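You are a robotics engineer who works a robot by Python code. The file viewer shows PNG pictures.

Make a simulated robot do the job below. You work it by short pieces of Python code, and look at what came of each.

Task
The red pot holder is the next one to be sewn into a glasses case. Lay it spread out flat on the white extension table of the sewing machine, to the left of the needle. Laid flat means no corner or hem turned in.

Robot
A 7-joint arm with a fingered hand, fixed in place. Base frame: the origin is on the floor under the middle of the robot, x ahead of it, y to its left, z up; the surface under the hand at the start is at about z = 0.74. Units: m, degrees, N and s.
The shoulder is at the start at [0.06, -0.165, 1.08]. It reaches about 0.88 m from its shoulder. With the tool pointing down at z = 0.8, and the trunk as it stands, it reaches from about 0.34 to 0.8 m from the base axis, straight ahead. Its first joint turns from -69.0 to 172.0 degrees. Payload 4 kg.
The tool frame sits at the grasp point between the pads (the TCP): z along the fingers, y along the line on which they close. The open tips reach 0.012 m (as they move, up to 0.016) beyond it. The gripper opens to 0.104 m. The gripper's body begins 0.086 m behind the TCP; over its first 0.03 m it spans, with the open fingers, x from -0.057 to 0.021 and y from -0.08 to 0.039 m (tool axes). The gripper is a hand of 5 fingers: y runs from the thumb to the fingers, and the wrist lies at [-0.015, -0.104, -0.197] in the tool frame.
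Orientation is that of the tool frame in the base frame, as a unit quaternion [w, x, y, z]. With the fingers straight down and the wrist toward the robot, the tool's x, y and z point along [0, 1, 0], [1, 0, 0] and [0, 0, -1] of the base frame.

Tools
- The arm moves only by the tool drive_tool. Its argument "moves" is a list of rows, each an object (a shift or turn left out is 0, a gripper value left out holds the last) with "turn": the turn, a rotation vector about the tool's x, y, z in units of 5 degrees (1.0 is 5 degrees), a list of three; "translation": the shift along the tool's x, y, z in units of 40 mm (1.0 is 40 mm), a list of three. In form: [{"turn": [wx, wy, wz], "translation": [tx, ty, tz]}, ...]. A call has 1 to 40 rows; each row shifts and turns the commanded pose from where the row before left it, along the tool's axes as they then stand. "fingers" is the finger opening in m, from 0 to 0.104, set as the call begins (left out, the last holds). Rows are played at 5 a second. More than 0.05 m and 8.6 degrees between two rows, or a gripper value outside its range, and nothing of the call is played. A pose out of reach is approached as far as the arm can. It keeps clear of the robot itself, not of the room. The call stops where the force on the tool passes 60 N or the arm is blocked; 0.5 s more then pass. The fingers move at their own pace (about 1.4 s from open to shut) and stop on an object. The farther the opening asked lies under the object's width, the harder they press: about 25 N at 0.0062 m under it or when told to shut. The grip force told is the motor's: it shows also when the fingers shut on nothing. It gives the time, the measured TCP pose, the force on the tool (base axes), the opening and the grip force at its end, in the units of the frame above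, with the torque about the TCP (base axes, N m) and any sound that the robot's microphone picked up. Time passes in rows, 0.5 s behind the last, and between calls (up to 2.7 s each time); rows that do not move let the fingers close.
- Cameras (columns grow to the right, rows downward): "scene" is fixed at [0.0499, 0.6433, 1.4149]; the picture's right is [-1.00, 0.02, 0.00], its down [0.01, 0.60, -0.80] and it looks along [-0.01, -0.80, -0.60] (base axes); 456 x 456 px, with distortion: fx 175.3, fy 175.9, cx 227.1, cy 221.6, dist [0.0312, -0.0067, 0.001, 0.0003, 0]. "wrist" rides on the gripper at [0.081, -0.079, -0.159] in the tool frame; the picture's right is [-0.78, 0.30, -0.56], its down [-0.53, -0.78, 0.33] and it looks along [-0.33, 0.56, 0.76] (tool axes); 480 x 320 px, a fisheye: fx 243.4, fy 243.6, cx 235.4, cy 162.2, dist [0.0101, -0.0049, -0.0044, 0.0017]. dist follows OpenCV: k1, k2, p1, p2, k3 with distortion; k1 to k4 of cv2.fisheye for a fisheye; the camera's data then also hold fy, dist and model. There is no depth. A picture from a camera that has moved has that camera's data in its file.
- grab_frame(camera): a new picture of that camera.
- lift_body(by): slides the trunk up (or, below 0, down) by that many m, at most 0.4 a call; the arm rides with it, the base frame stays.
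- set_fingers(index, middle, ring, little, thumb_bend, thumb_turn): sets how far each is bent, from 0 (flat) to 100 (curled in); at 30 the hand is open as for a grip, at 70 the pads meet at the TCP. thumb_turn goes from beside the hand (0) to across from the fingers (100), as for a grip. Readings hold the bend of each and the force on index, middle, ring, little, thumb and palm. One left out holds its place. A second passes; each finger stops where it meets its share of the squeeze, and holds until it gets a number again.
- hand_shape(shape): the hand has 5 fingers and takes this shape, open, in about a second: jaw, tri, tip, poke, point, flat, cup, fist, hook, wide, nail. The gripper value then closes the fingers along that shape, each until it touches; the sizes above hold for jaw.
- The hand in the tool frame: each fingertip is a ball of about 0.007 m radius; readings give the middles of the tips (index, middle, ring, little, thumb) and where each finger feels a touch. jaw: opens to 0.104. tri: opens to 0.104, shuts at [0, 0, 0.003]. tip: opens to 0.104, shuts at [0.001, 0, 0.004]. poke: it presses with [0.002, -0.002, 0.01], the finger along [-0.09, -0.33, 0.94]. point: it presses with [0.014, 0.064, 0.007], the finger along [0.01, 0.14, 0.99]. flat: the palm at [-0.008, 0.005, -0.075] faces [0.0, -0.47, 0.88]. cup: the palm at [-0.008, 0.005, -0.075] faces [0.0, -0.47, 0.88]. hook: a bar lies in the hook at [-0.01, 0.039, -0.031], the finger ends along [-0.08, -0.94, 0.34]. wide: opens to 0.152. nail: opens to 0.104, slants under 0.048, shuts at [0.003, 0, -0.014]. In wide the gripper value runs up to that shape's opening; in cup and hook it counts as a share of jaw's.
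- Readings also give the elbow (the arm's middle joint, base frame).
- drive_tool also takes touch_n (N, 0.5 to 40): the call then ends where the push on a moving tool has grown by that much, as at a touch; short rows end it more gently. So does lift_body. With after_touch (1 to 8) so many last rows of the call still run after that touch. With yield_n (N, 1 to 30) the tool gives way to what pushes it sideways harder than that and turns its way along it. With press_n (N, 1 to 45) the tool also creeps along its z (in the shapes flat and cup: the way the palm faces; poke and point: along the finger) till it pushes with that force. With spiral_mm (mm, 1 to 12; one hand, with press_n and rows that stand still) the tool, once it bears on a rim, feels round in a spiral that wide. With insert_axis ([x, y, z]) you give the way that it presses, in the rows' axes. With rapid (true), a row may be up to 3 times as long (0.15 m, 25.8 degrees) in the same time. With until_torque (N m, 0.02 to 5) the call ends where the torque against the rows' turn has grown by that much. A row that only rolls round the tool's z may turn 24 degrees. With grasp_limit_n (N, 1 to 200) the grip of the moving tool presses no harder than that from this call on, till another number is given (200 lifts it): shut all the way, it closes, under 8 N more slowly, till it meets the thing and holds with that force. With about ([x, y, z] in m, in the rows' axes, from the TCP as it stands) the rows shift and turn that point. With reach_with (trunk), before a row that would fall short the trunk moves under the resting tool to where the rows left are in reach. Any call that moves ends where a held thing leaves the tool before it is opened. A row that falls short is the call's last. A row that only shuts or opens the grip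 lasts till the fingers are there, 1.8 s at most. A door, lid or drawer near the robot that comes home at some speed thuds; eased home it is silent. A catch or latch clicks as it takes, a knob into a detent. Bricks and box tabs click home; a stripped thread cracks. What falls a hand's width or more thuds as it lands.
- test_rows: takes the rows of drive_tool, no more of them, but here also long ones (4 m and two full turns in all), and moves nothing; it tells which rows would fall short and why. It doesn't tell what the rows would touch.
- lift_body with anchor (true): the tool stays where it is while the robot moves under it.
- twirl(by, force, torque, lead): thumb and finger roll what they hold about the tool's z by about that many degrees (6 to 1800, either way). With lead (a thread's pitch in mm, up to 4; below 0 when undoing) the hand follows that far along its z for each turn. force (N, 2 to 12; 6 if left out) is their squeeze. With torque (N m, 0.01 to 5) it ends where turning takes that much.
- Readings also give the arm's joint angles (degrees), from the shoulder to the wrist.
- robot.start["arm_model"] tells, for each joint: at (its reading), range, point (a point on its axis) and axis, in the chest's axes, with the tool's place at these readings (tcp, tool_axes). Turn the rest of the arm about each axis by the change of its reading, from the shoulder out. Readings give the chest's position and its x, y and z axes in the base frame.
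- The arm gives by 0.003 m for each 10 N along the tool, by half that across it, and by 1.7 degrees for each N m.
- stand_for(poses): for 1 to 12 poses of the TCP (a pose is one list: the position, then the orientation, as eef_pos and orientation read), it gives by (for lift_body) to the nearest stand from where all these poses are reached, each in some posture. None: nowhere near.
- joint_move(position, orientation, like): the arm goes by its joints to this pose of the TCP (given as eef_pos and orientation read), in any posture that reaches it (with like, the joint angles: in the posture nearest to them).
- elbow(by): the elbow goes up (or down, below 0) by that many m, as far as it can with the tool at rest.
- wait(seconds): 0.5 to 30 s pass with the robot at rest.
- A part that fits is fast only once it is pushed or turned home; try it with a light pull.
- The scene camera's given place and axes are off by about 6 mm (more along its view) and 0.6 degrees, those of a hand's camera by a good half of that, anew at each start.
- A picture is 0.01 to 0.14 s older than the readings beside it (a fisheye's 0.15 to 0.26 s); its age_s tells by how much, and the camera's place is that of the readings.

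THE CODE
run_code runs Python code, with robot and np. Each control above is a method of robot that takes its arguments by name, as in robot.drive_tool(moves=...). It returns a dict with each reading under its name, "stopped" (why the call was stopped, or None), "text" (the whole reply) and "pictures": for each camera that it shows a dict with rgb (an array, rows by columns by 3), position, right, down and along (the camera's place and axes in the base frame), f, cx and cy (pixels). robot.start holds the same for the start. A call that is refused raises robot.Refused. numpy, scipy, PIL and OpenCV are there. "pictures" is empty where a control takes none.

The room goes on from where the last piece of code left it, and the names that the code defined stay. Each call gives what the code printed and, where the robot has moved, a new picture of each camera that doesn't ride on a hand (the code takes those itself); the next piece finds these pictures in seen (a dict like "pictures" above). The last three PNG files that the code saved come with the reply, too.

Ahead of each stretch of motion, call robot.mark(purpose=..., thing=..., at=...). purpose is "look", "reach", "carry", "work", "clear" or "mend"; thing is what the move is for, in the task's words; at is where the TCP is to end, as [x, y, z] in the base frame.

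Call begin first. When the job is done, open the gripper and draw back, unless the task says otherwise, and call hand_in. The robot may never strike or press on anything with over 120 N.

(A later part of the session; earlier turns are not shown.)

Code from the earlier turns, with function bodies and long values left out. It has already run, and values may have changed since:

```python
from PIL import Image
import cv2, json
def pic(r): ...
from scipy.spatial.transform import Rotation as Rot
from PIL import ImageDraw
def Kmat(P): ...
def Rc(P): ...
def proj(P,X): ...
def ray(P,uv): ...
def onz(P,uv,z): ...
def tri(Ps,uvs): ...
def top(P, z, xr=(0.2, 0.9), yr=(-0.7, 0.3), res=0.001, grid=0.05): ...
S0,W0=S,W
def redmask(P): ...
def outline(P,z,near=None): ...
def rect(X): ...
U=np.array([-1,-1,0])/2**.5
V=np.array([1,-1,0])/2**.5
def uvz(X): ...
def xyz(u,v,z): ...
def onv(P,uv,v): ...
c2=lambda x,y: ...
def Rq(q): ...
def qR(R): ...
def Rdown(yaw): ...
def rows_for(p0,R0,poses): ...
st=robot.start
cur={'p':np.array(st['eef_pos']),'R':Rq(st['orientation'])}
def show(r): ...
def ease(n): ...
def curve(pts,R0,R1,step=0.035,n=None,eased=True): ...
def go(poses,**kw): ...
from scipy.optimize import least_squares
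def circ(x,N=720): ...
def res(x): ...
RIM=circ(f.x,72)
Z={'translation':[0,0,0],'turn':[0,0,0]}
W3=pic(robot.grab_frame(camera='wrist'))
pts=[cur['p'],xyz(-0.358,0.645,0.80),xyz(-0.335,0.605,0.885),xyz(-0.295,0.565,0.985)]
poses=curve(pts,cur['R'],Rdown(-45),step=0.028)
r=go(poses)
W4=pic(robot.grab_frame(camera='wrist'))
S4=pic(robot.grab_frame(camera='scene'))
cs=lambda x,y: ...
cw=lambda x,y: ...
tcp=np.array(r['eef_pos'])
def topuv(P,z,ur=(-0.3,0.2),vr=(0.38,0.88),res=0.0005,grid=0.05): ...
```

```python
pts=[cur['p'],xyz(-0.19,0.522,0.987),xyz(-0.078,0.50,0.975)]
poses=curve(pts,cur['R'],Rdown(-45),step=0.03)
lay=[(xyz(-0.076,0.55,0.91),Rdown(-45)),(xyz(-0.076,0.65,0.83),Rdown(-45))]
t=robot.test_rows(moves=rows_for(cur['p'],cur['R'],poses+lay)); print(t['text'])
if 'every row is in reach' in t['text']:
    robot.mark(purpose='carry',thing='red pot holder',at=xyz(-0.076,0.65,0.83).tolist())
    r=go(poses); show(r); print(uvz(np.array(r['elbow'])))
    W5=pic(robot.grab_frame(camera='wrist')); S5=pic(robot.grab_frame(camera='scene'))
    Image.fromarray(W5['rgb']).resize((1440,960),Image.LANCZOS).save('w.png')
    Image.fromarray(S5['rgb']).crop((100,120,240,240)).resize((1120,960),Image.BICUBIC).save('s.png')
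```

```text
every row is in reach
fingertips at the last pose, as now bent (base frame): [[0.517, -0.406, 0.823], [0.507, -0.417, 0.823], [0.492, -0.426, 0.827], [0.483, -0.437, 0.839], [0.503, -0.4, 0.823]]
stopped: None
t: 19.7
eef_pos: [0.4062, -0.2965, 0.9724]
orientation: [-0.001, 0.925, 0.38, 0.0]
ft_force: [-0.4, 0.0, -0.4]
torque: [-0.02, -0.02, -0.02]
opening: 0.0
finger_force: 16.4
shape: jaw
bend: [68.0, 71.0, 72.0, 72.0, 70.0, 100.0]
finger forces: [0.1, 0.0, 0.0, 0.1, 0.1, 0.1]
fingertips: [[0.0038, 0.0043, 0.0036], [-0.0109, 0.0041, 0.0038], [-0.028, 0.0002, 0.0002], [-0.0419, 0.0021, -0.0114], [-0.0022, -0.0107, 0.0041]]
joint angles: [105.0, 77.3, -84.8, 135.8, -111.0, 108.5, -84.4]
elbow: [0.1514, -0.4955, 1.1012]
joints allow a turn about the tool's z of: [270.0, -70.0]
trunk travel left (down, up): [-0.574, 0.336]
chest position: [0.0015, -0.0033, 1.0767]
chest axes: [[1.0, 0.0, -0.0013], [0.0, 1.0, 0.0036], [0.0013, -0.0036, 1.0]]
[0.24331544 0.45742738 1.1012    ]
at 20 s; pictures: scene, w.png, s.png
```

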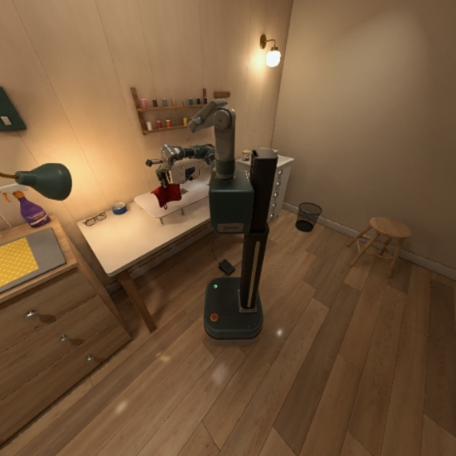

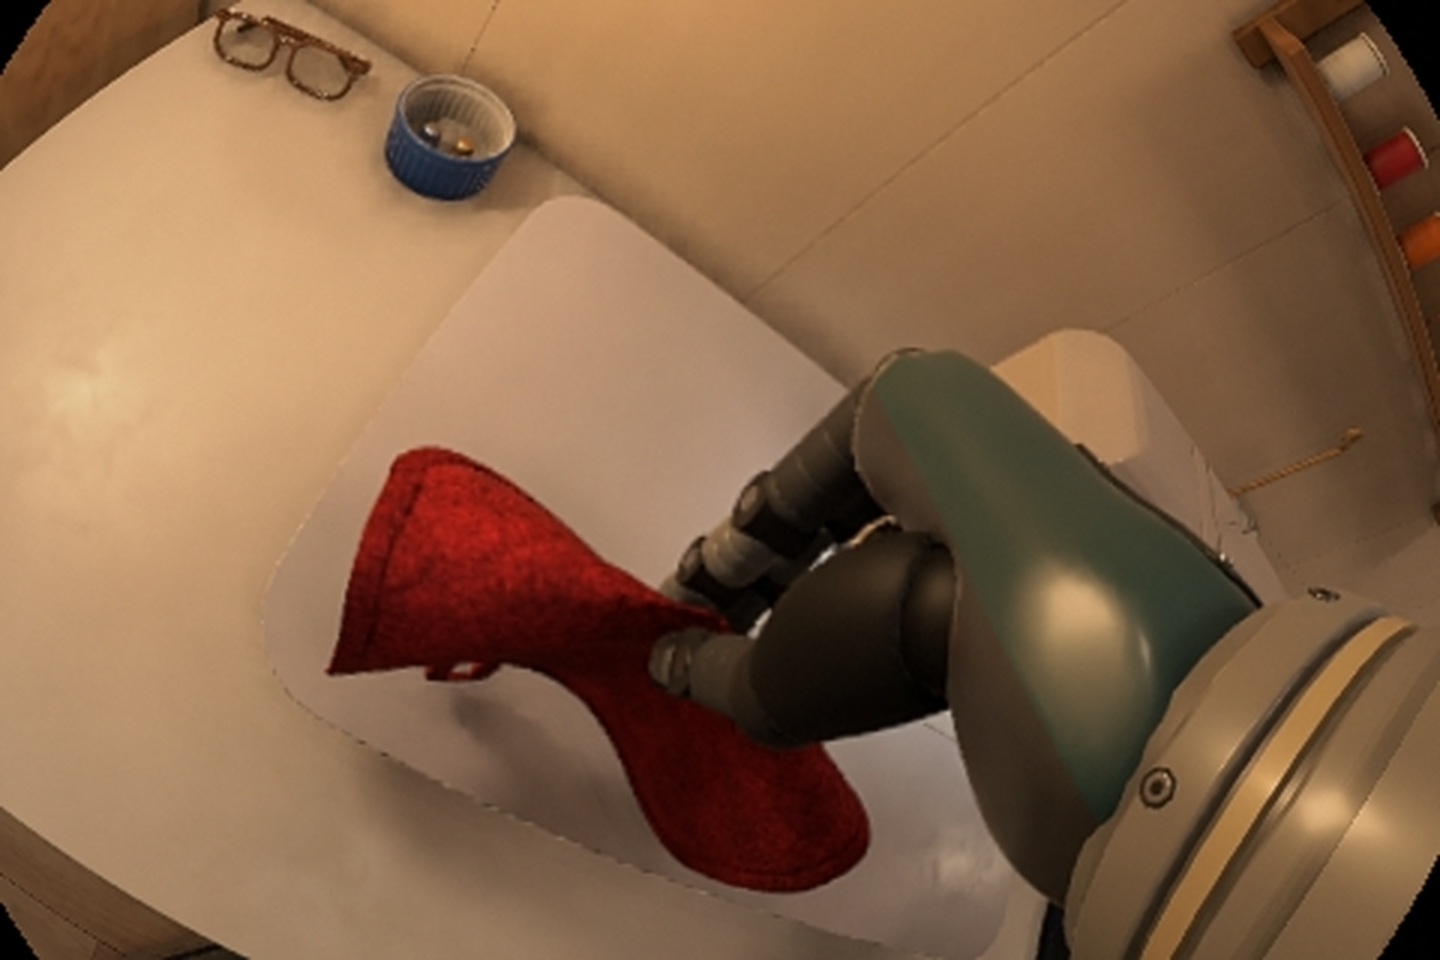

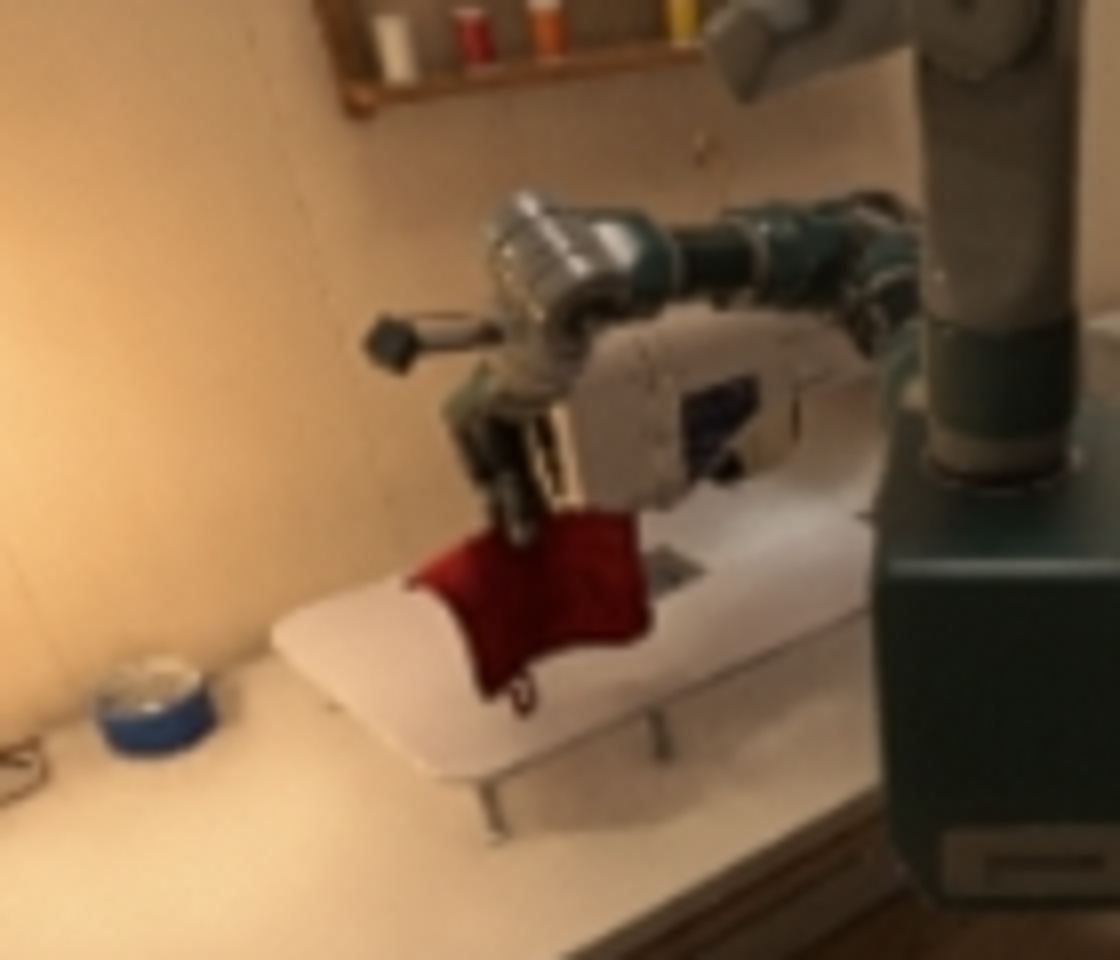

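```python
Image.fromarray(W5['rgb']).crop((310,90,440,210)).resize((1040,960),Image.BICUBIC).save('a.png')
topuv(W5,0.815).save('b.png')
for nme,a,b in [('top back of face',(447,250),(1058,330)),('top back',(480,200),(1112,338)),('top front',(530,205),(1146,440))]:
    X,e=tri([S0,W5],[np.array(c2(*a)),cw(*b)]); print(nme,uvz(X).round(3),e)
am=st['arm_model']
def fk(q,rd):
    Rm=Rot.identity(); tvec=np.zeros(3); pts=[];axs=[]
    for i in range(7):
        p=np.array(am['point'][i]);a=np.array(am['axis'][i]);a=a/np.linalg.norm(a)
        pw=Rm.apply(p)+tvec; aw=Rm.apply(a); pts.append(pw);axs.append(aw)
        Ri=Rot.from_rotvec(aw*np.radians(q[i]-am['at'][i])); Rm=Ri*Rm; tvec=Ri.apply(tvec-pw)+pw
    tcp=Rm.apply(am['tcp'])+tvec; A=np.array(rd['chest axes']); c=np.array(rd['chest position'])
    return np.array(pts)@A+c, np.array(axs)@A, tcp@A+c, Rm.apply(np.array(am['tool_axes']))@A
P_,A_,T_,TA=fk(r['joint angles'],r); print(uvz(P_).round(3),uvz(T_),uvz(A_).round(2))
def ik(p,R_,ez,q0,rd):
    def f(q):
        P_,A_,T_,TA=fk(q,rd); return np.r_[(T_-p)*10,(TA-R_.as_matrix().T).ravel(),(P_[3,2]-ez)*10]
    s=least_squares(f,q0); return s.x,fk(s.x,rd)
for vf in (0.64,0.66):
  for ez in (0.95,1.0,1.05,1.10,1.15):
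    q,(P_,A_,T_,TA)=ik(xyz(-0.078,vf,0.83),Rdown(-45),ez,r['joint angles'],r)
    L=uvz(np.linspace(P_[3],P_[5],50)); lo=np.array([0.04,0.59,0.88]);hi=np.array([0.45,0.71,1.04])
    d=np.linalg.norm(L-np.clip(L,lo,hi),axis=1)
    print(vf,ez,q.round(0),uvz(P_[3]).round(3),uvz(P_[5]).round(3),d.min().round(3),d.argmin())
```

```text
top back of face [0.055 0.727 0.996] [array([-0. , -0.3]), array([-1.2,  0.5])]
top back [0.088 0.742 1.012] [array([-0.1, -0.2]), array([-0.7,  0.5])]
top front [0.064 0.637 1.037] [array([0. , 0.1]), array([ 0.5, -0.3])]
[[ 0.026  0.109  1.077]
 [ 0.076  0.159  1.077]
 [ 0.131  0.244  1.082]
 [ 0.243  0.454  1.102]
 [ 0.142  0.446  1.128]
 [-0.064  0.39   1.171]
 [-0.063  0.423  1.127]] [-0.07791735  0.49482846  0.9741062 ] [[ 0.71  0.71 -0.  ]
 [-0.18  0.18 -0.97]
 [ 0.54  0.84  0.06]
 [ 0.26 -0.23  0.94]
 [-0.95 -0.26  0.2 ]
 [ 0.09 -0.79 -0.6 ]
 [ 0.    0.6  -0.8 ]]
0.64 0.95 [  27.   65.  -21.  112. -144.   93. -111.] [0.231 0.434 0.95 ] [-0.063  0.536  1.027] 0.085 36
0.64 1.0 [  40.   73.  -40.  112. -138.   87. -104.] [0.243 0.445 1.   ] [-0.063  0.536  1.027] 0.081 36
0.64 1.05 [  70.   78.  -76.  112. -133.   80.  -97.] [0.246 0.452 1.05 ] [-0.063  0.536  1.027] 0.079 36
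0.64 1.1 [ 110.   76. -122.  112. -128.   73.  -91.] [0.239 0.456 1.1  ] [-0.063  0.536  1.027] 0.079 36
0.64 1.15 [ 132.   69. -150.  112. -124.   65.  -84.] [0.223 0.457 1.15 ] [-0.063  0.536  1.027] 0.082 36
0.66 0.95 [  29.   64.  -22.  107. -144.   91. -114.] [0.225 0.437 0.95 ] [-0.063  0.556  1.027] 0.071 36
0.66 1.0 [  42.   72.  -42.  107. -137.   85. -106.] [0.238 0.448 1.   ] [-0.063  0.556  1.027] 0.067 36
0.66 1.05 [  72.   77.  -77.  107. -132.   78. -100.] [0.241 0.455 1.05 ] [-0.063  0.556  1.027] 0.065 36
0.66 1.1 [ 109.   75. -121.  107. -127.   71.  -93.] [0.234 0.459 1.1  ] [-0.063  0.556  1.027] 0.065 36
0.66 1.15 [ 131.   69. -149.  107. -123.   63.  -87.] [0.217 0.459 1.15 ] [-0.063  0.556  1.027] 0.069 36
at 20 s; pictures: a.png, b.png
```

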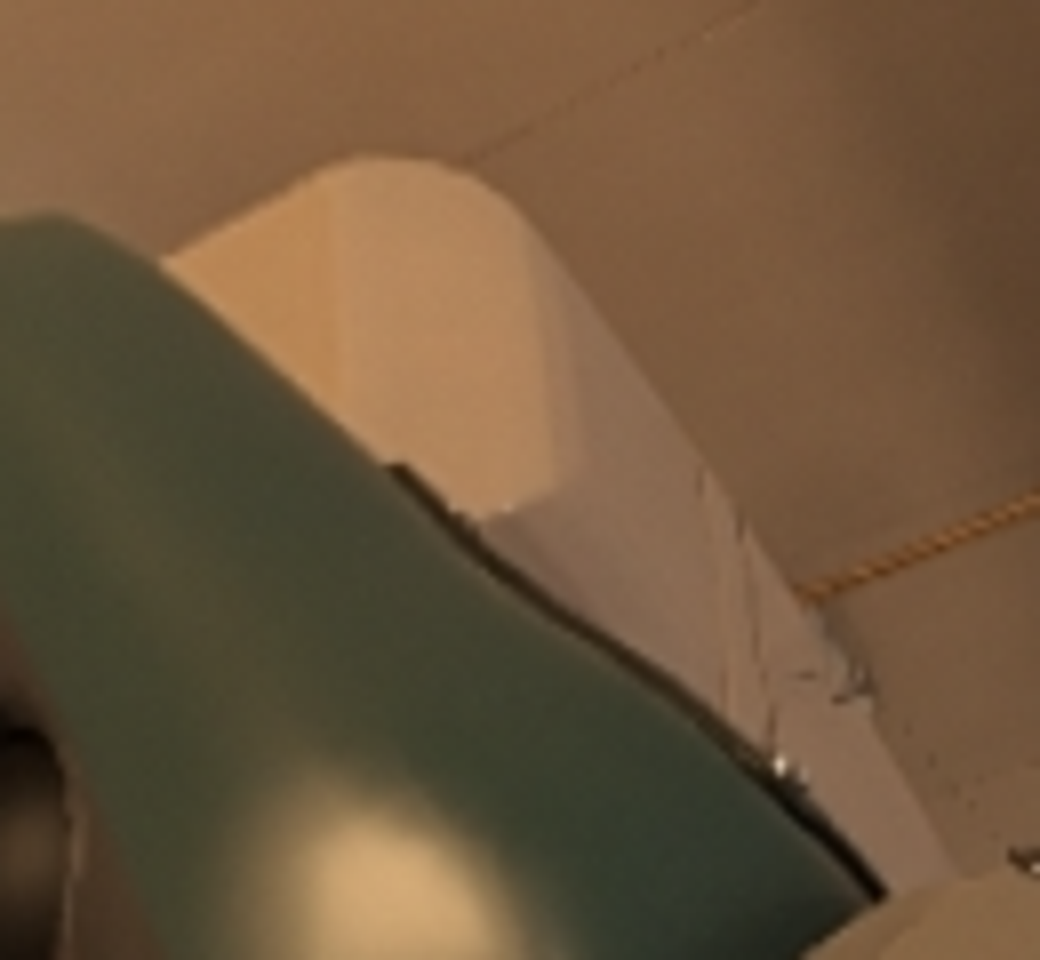

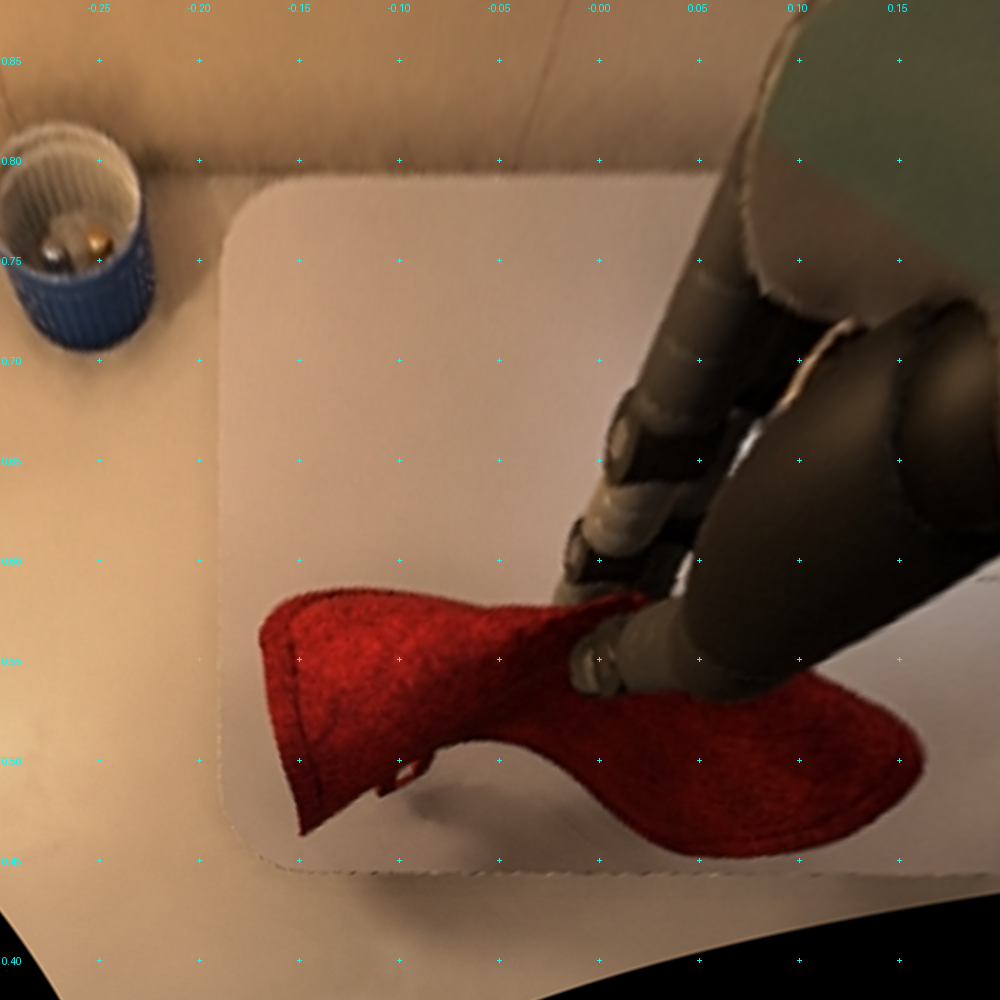

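```python
pts=[cur['p'],xyz(-0.077,0.528,0.94),xyz(-0.076,0.568,0.90),xyz(-0.076,0.618,0.862),xyz(-0.076,0.662,0.84)]
poses=curve(pts,cur['R'],Rdown(-45),step=0.02)
robot.mark(purpose='carry',thing='red pot holder',at=xyz(-0.076,0.664,0.83).tolist())
r=go(poses); show(r); print(uvz(np.array(r['eef_pos'])),uvz(np.array(r['elbow'])))
W6=pic(robot.grab_frame(camera='wrist')); S6=pic(robot.grab_frame(camera='scene'))
Image.fromarray(W6['rgb']).resize((1440,960),Image.LANCZOS).save('w.png')
Image.fromarray(S6['rgb']).crop((100,120,240,240)).resize((1120,960),Image.BICUBIC).save('s.png')
topuv(W6,0.818).save('b.png')
```

```text
stopped: None
t: 23.7
eef_pos: [0.5201, -0.4155, 0.8377]
orientation: [-0.001, 0.925, 0.38, -0.002]
ft_force: [-0.9, 0.0, 1.7]
torque: [0.01, -0.04, 0.0]
opening: 0.0
finger_force: 16.2
shape: jaw
bend: [68.0, 71.0, 72.0, 72.0, 70.0, 100.0]
finger forces: [0.1, 0.1, 0.0, 0.0, 0.1, 0.0]
fingertips: [[0.0038, 0.0043, 0.0036], [-0.0109, 0.0041, 0.0038], [-0.028, 0.0002, 0.0002], [-0.0419, 0.0021, -0.0114], [-0.0022, -0.0107, 0.0041]]
joint angles: [88.1, 77.7, -95.2, 108.2, -129.6, 76.4, -97.4]
elbow: [0.1523, -0.4924, 1.0745]
joints allow a turn about the tool's z of: [290.0, -50.0]
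trunk travel left (down, up): [-0.574, 0.336]
chest position: [0.0004, -0.0042, 1.0793]
chest axes: [[1.0, 0.0, -0.0017], [0.0, 1.0, 0.0037], [0.0017, -0.0037, 1.0]]
[-0.07396337  0.6615691   0.8377    ] [0.24048702 0.45587174 1.0745    ]
at 24 s; pictures: scene, w.png, s.png, b.png
```

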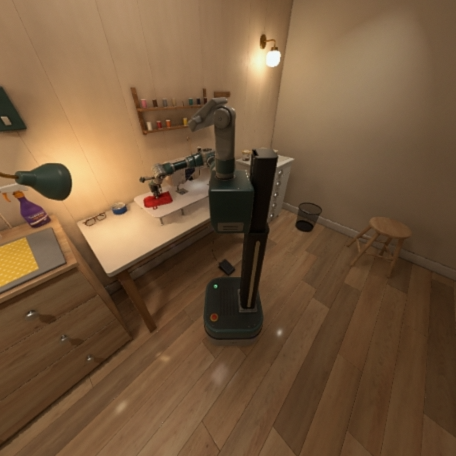

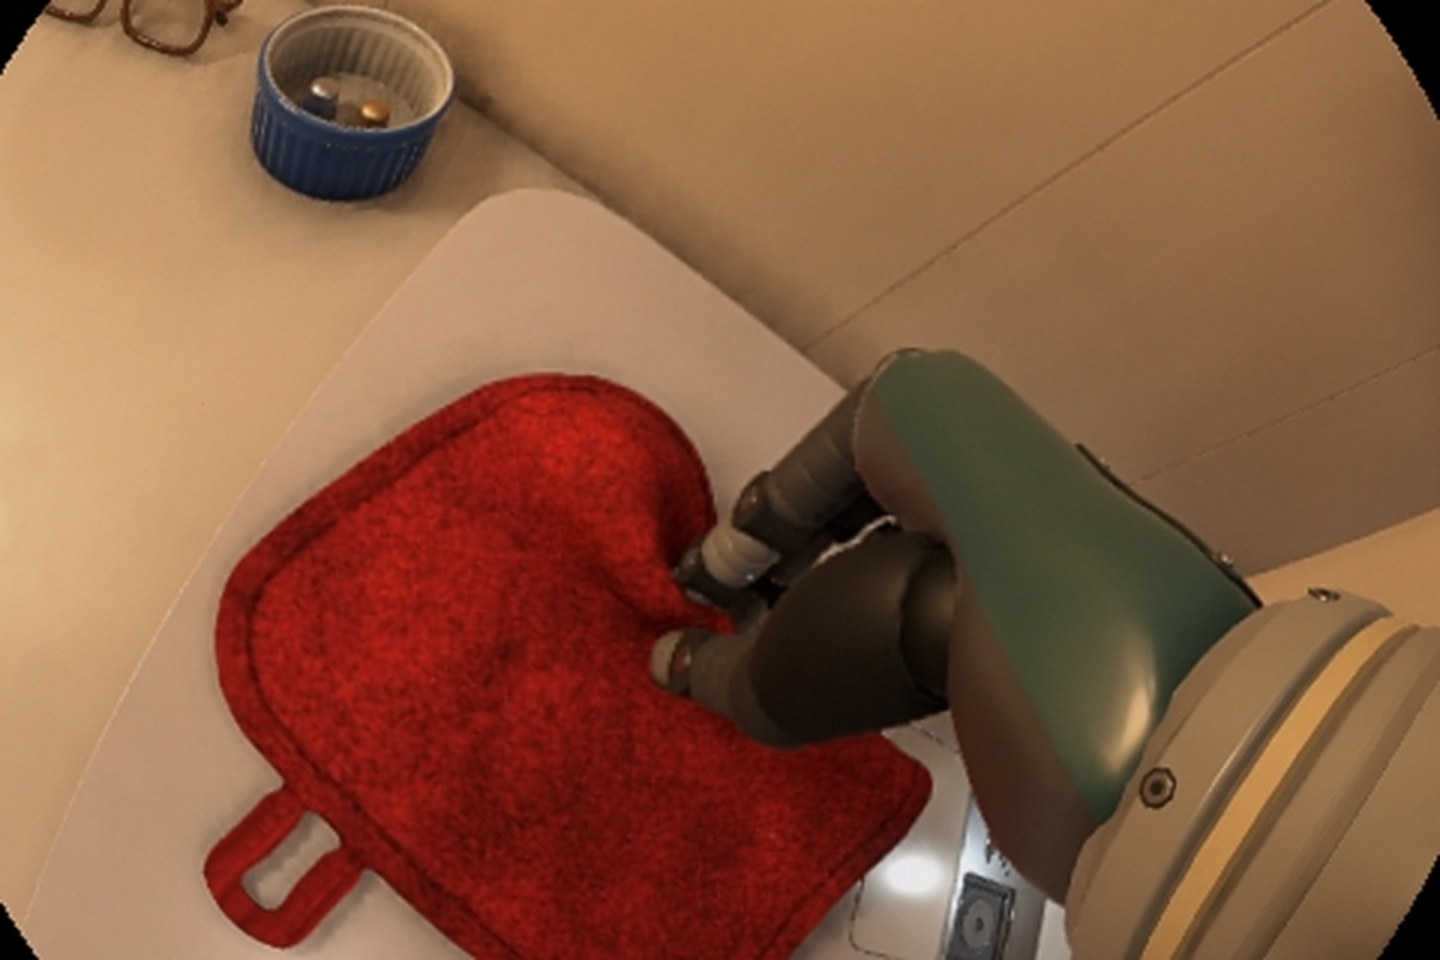

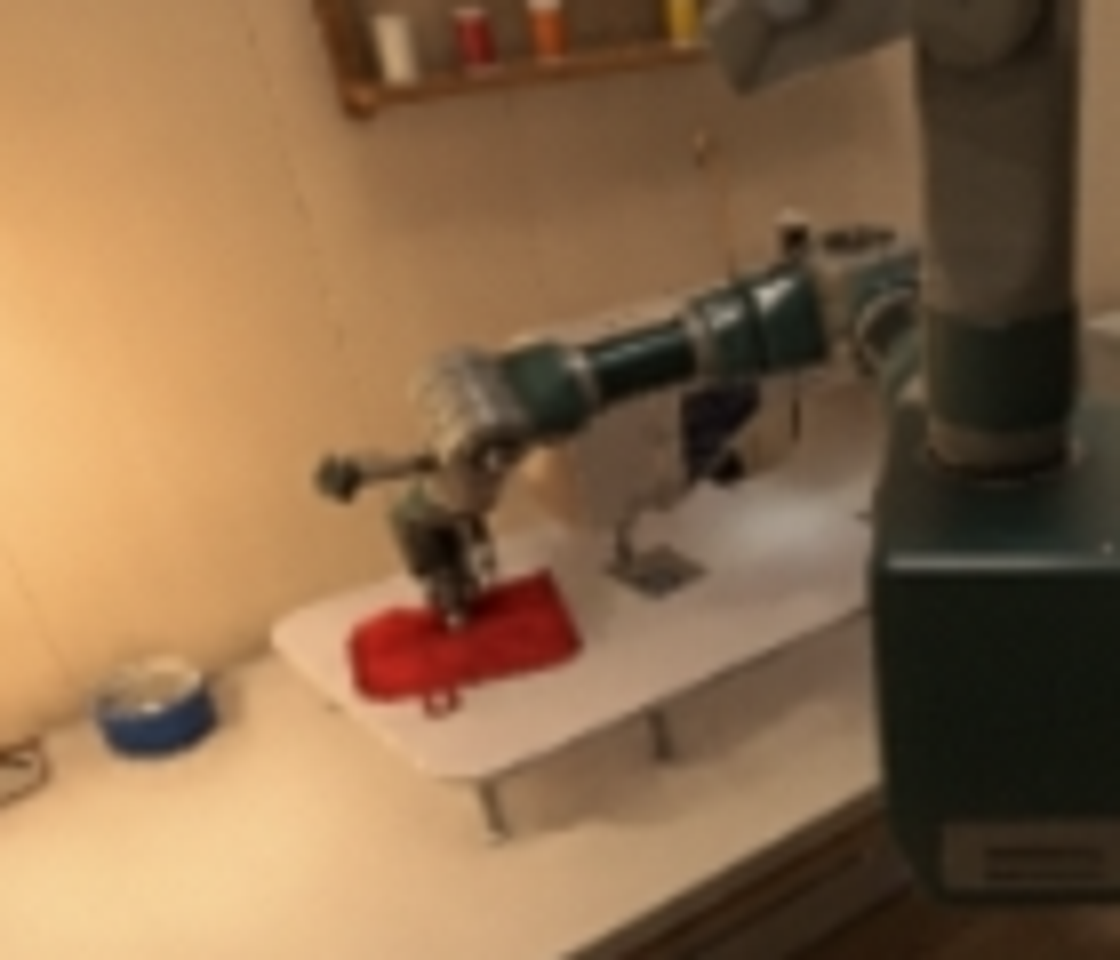

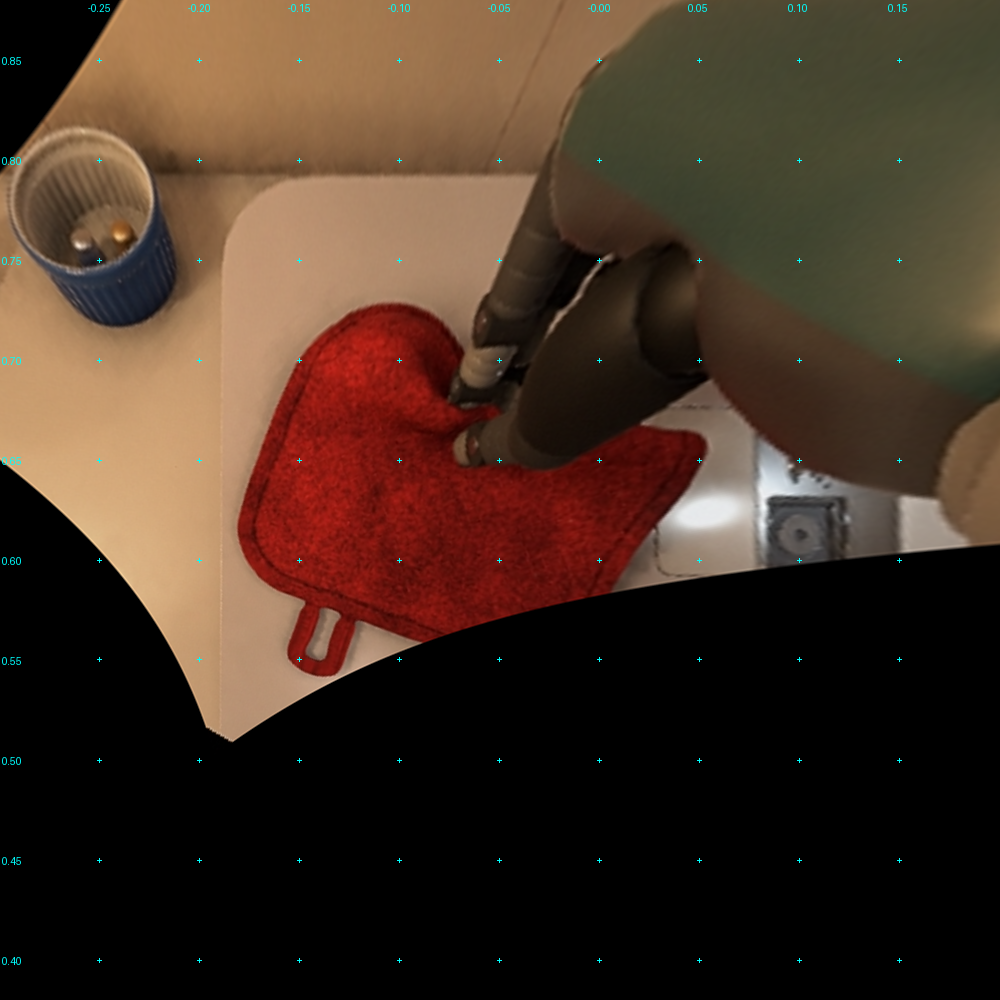

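```python
poses=curve([cur['p'],xyz(-0.076,0.655,0.835)],cur['R'],Rdown(-28),n=7)
robot.mark(purpose='carry',thing='red pot holder',at=xyz(-0.076,0.655,0.833).tolist())
r=go(poses); show(r); print(uvz(np.array(r['eef_pos'])),uvz(np.array(r['elbow'])))
W7=pic(robot.grab_frame(camera='wrist')); S7=pic(robot.grab_frame(camera='scene'))
Image.fromarray(W7['rgb']).resize((1440,960),Image.LANCZOS).save('w.png')
Image.fromarray(S7['rgb']).crop((100,120,240,240)).resize((1120,960),Image.BICUBIC).save('s.png')
topuv(W7,0.818).save('b.png')
```

```text
stopped: None
t: 25.3
eef_pos: [0.5162, -0.4103, 0.8368]
orientation: [0.003, 0.859, 0.512, 0.0]
ft_force: [0.0, -0.2, 5.2]
torque: [0.01, 0.01, 0.0]
opening: 0.0
finger_force: 15.6
shape: jaw
bend: [68.0, 71.0, 72.0, 72.0, 70.0, 100.0]
finger forces: [0.1, 0.1, 0.0, 0.0, 0.0, 0.0]
fingertips: [[0.0033, 0.0046, 0.005], [-0.0109, 0.0041, 0.0038], [-0.028, 0.0002, 0.0002], [-0.0419, 0.0021, -0.0114], [-0.0012, -0.0107, 0.0039]]
joint angles: [87.0, 82.2, -94.8, 109.7, -127.3, 64.4, -113.9]
elbow: [0.1244, -0.4985, 1.077]
joints allow a turn about the tool's z of: [310.0, -30.0]
trunk travel left (down, up): [-0.574, 0.336]
chest position: [0.0016, -0.0032, 1.0806]
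chest axes: [[1.0, 0.0, -0.001], [0.0, 1.0, 0.0035], [0.001, -0.0035, 1.0]]
[-0.07488261  0.65513443  0.8368    ] [0.26452865 0.44045681 1.077     ]
at 25 s; pictures: scene, w.png, s.png, b.png
```

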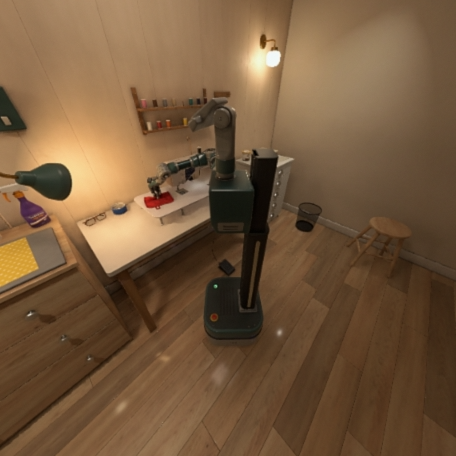

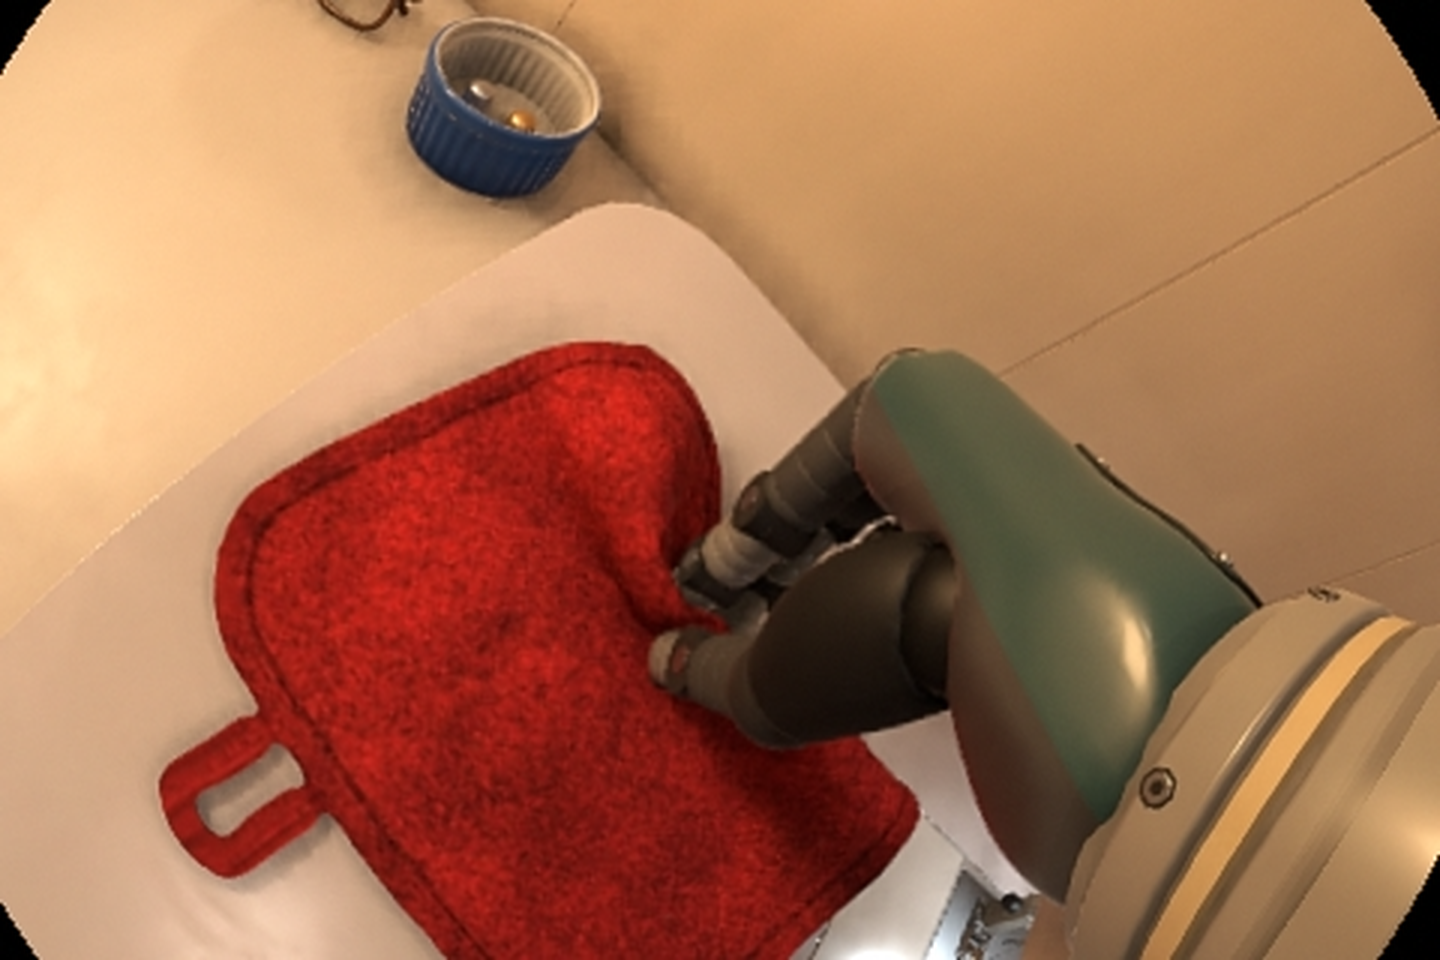

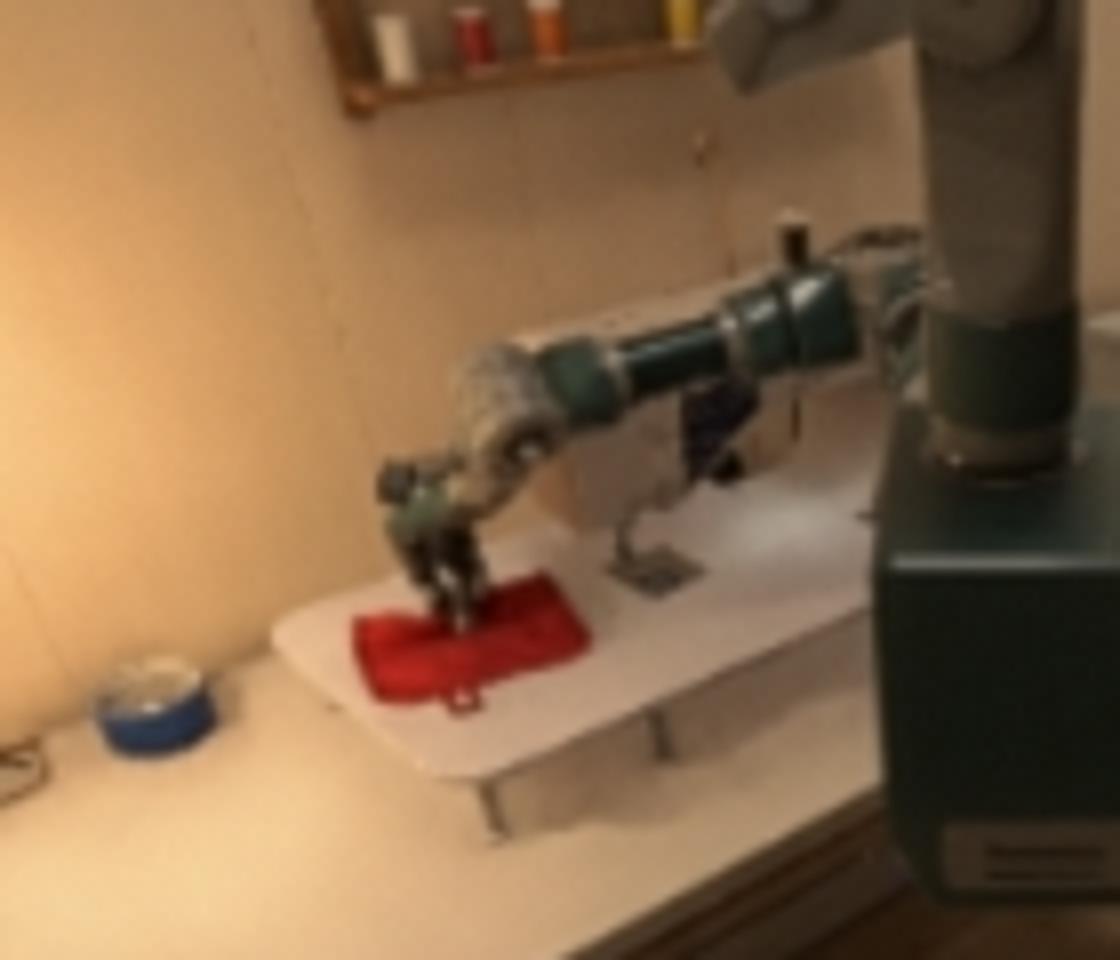

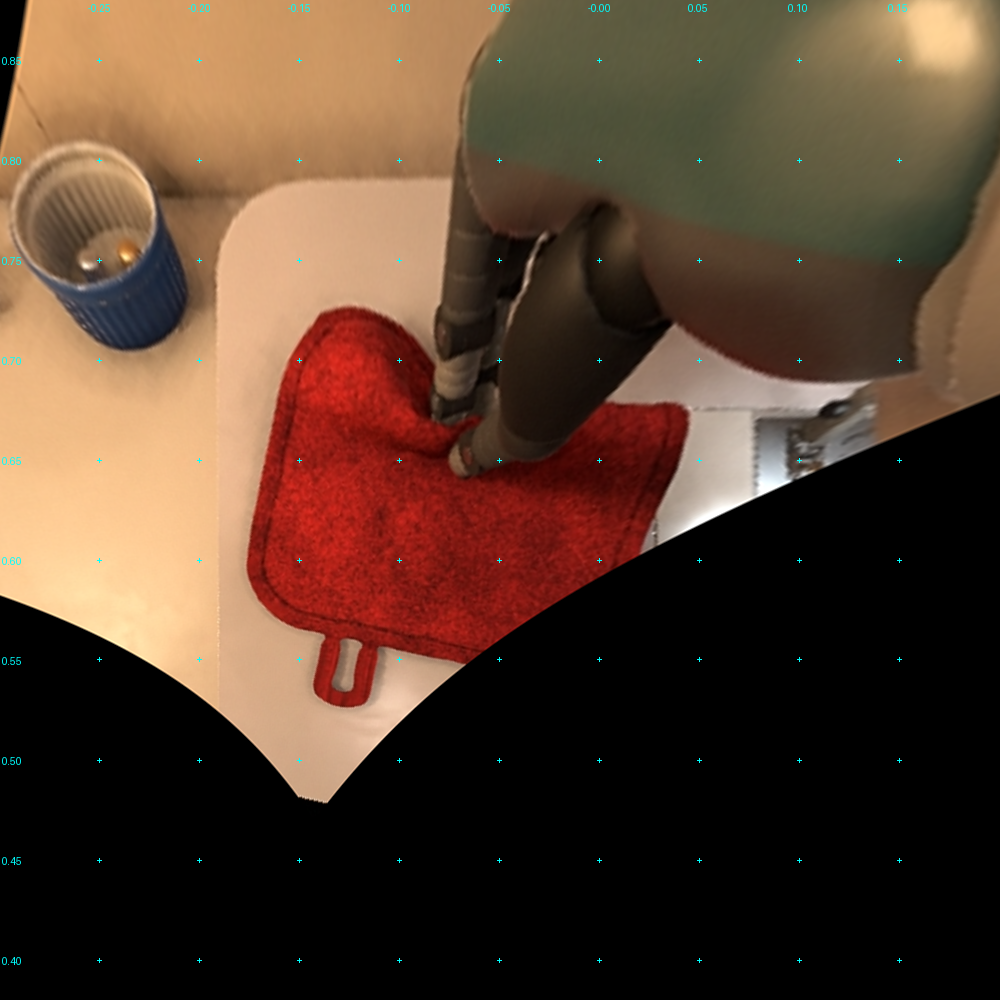

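```python
robot.mark(purpose='clear',thing='red pot holder',at=xyz(-0.076,0.655,0.837).tolist())
r=robot.drive_tool(moves=[Z],fingers=0.056); show(r)
W8=pic(robot.grab_frame(camera='wrist')); S8=pic(robot.grab_frame(camera='scene'))
Image.fromarray(W8['rgb']).resize((1440,960),Image.LANCZOS).save('w.png')
topuv(W8,0.822).save('b.png')
```

```text
stopped: None
t: 27.4
eef_pos: [0.5177, -0.4107, 0.837]
orientation: [0.003, 0.859, 0.512, 0.0]
ft_force: [0.5, -0.9, 0.0]
mean force: [0.2, -0.09, 0.25]
torque: [0.01, 0.01, 0.04]
opening: 0.0548
finger_force: 0.0
shape: jaw
bend: [49.0, 48.0, 49.0, 48.0, 50.0, 100.0]
finger forces: [0.1, 0.1, 0.1, 0.0, 0.0, 0.1]
fingertips: [[0.0063, 0.0359, 0.0038], [-0.011, 0.0354, 0.0042], [-0.0267, 0.0348, 0.0001], [-0.0431, 0.0382, -0.0117], [-0.0002, -0.0364, 0.0026]]
joint angles: [87.1, 82.3, -94.7, 109.8, -127.1, 64.6, -114.0]
elbow: [0.1272, -0.4988, 1.0757]
joints allow a turn about the tool's z of: [310.0, -30.0]
trunk travel left (down, up): [-0.575, 0.335]
chest position: [0.0006, -0.0042, 1.0789]
chest axes: [[1.0, 0.0, -0.0017], [0.0, 1.0, 0.0039], [0.0017, -0.0039, 1.0]]
at 28 s; pictures: scene, w.png, b.png
```

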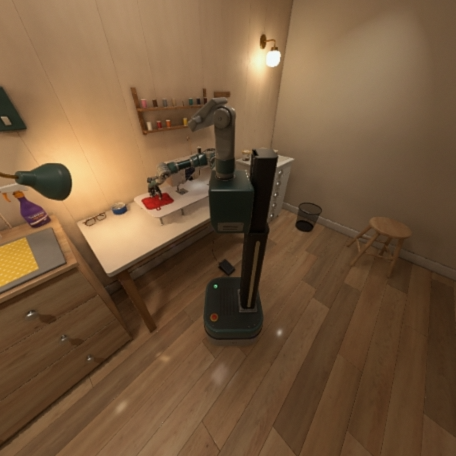

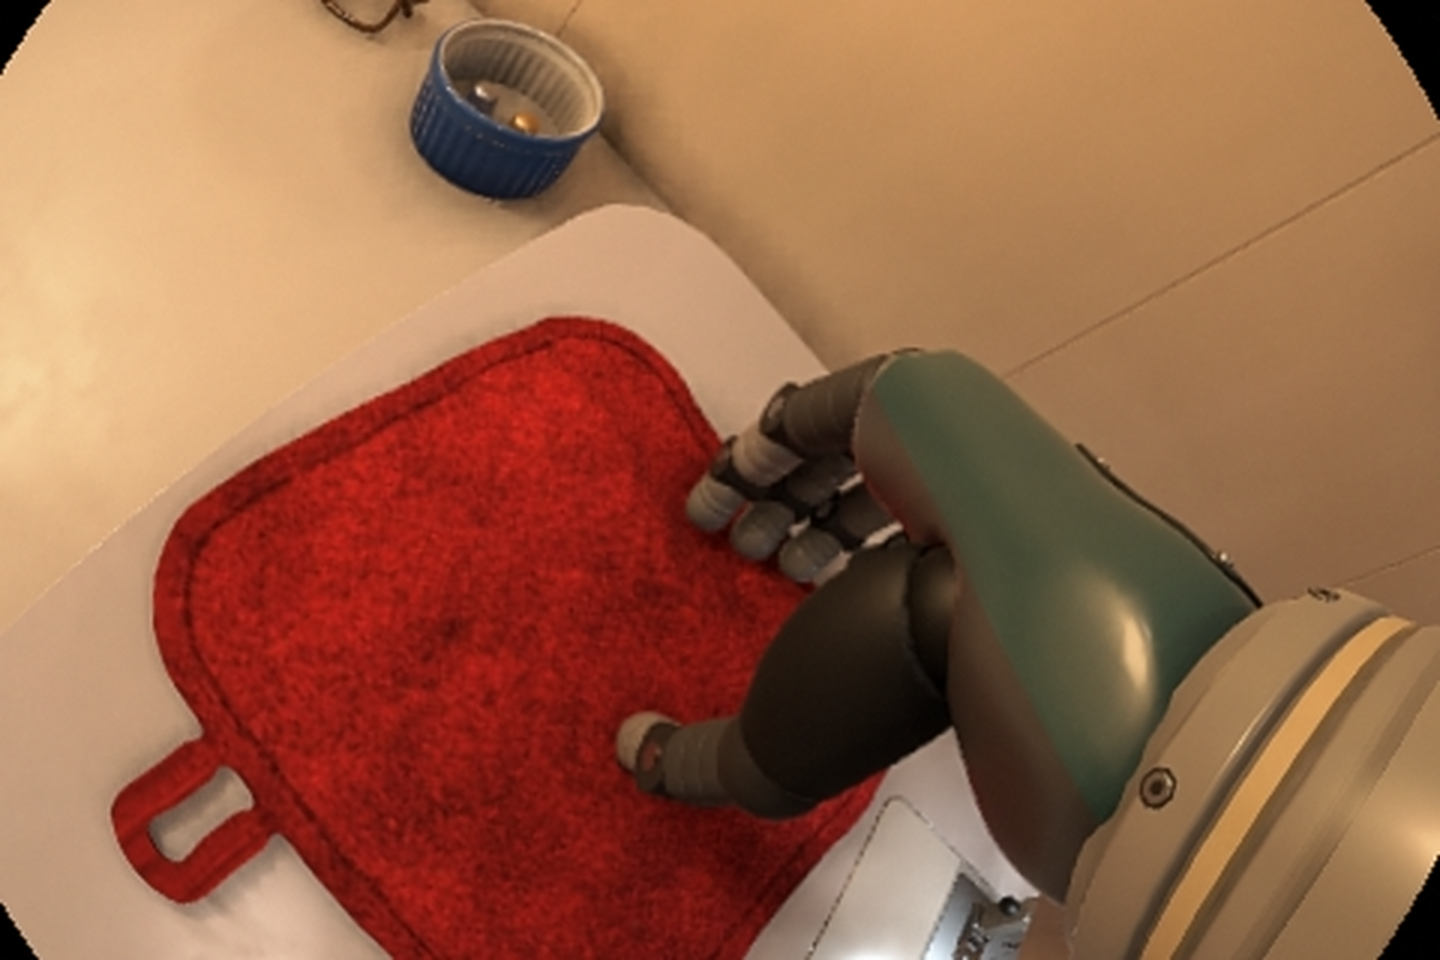

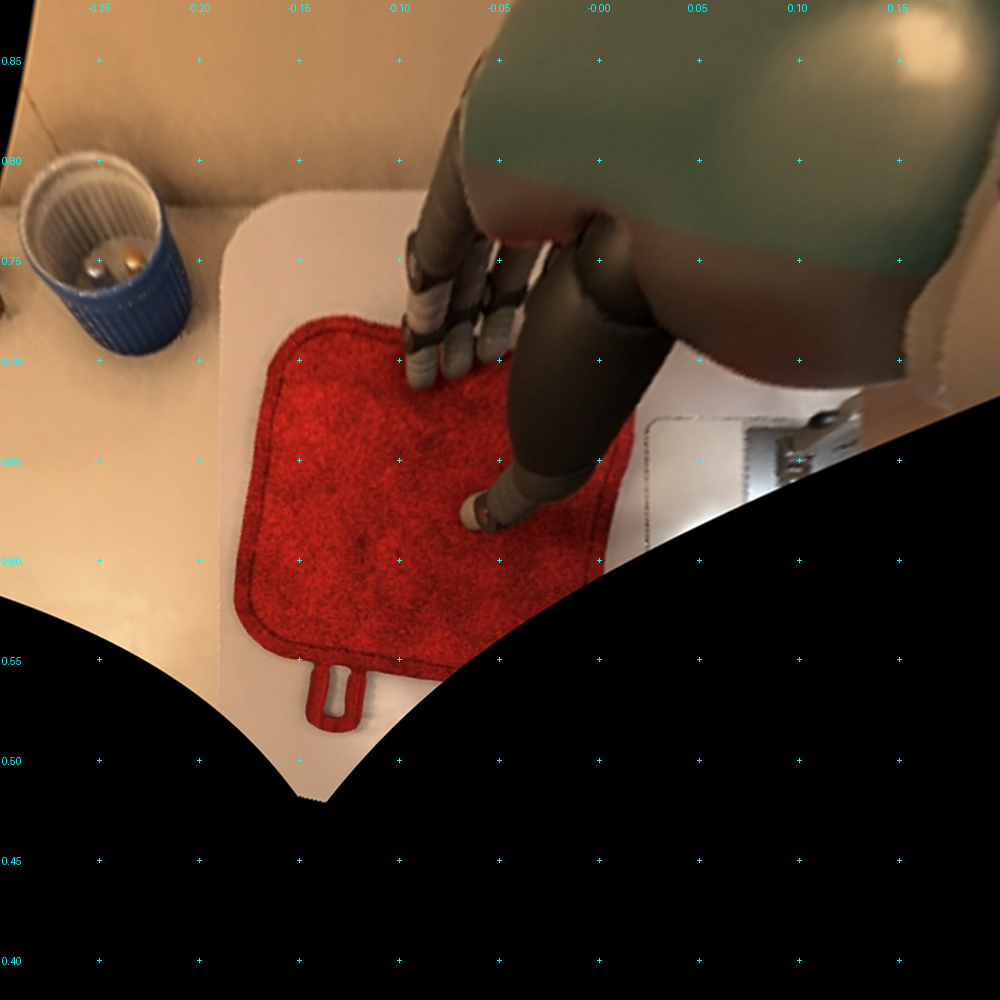

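```python
cur['p']=np.array(r['eef_pos']); cur['R']=Rq(r['orientation'])
Rt=Rq(r['orientation']); camT=Rt.inv().apply(W8['position']-cur['p']); axT=Rt.inv().apply(Rc(W8))
def fake(p,R_):
    P=dict(W8); P['position']=p+R_.apply(camT); P['right'],P['down'],P['along']=R_.apply(axT); return P
quad=np.array([xyz(-0.185,0.555,0.82),xyz(-0.163,0.728,0.82),xyz(0.022,0.703,0.82),xyz(-0.005,0.53,0.82)])
I=Image.fromarray(W0['rgb']).resize((1440,960));d=ImageDraw.Draw(I)
for col,(u,v,z,yw) in zip(['cyan','yellow','lime','magenta'],[(-0.06,0.50,1.0,-28),(-0.03,0.50,1.02,-35),(-0.08,0.48,1.02,-45),(-0.03,0.54,1.05,-28)]):
    q=proj(fake(xyz(u,v,z),Rdown(yw)),quad)*3; d.polygon([tuple(x) for x in q],outline=col)
    print(col,robot.test_rows(moves=rows_for(cur['p'],cur['R'],[(xyz(u,v,z),Rdown(yw))]))['text'][:200])
I.save('a.png')
```

```text
cyan every row is in reach
fingertips at the last pose, as now bent (base frame): [[0.428, -0.322, 0.992], [0.42, -0.337, 0.992], [0.413, -0.351, 0.996], [0.408, -0.367, 1.008], [0.363, -0.294, 0.993]]
yellow every row is in reach
fingertips at the last pose, as now bent (base frame): [[0.405, -0.347, 1.012], [0.396, -0.361, 1.012], [0.387, -0.374, 1.016], [0.38, -0.389, 1.028], [0.344, -0.311, 1.013]]
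lime every row is in reach
fingertips at the last pose, as now bent (base frame): [[0.424, -0.303, 1.012], [0.412, -0.315, 1.012], [0.4, -0.326, 1.016], [0.391, -0.34, 1.028], [0.369, -0.257, 1.013]]
magenta every row is in reach
fingertips at the last pose, as now bent (base frame): [[0.435, -0.371, 1.041], [0.428, -0.386, 1.041], [0.42, -0.401, 1.046], [0.415, -0.416, 1.058], [0.37, -0.344, 1.043]]
at 28 s; pictures: scene, a.png
```

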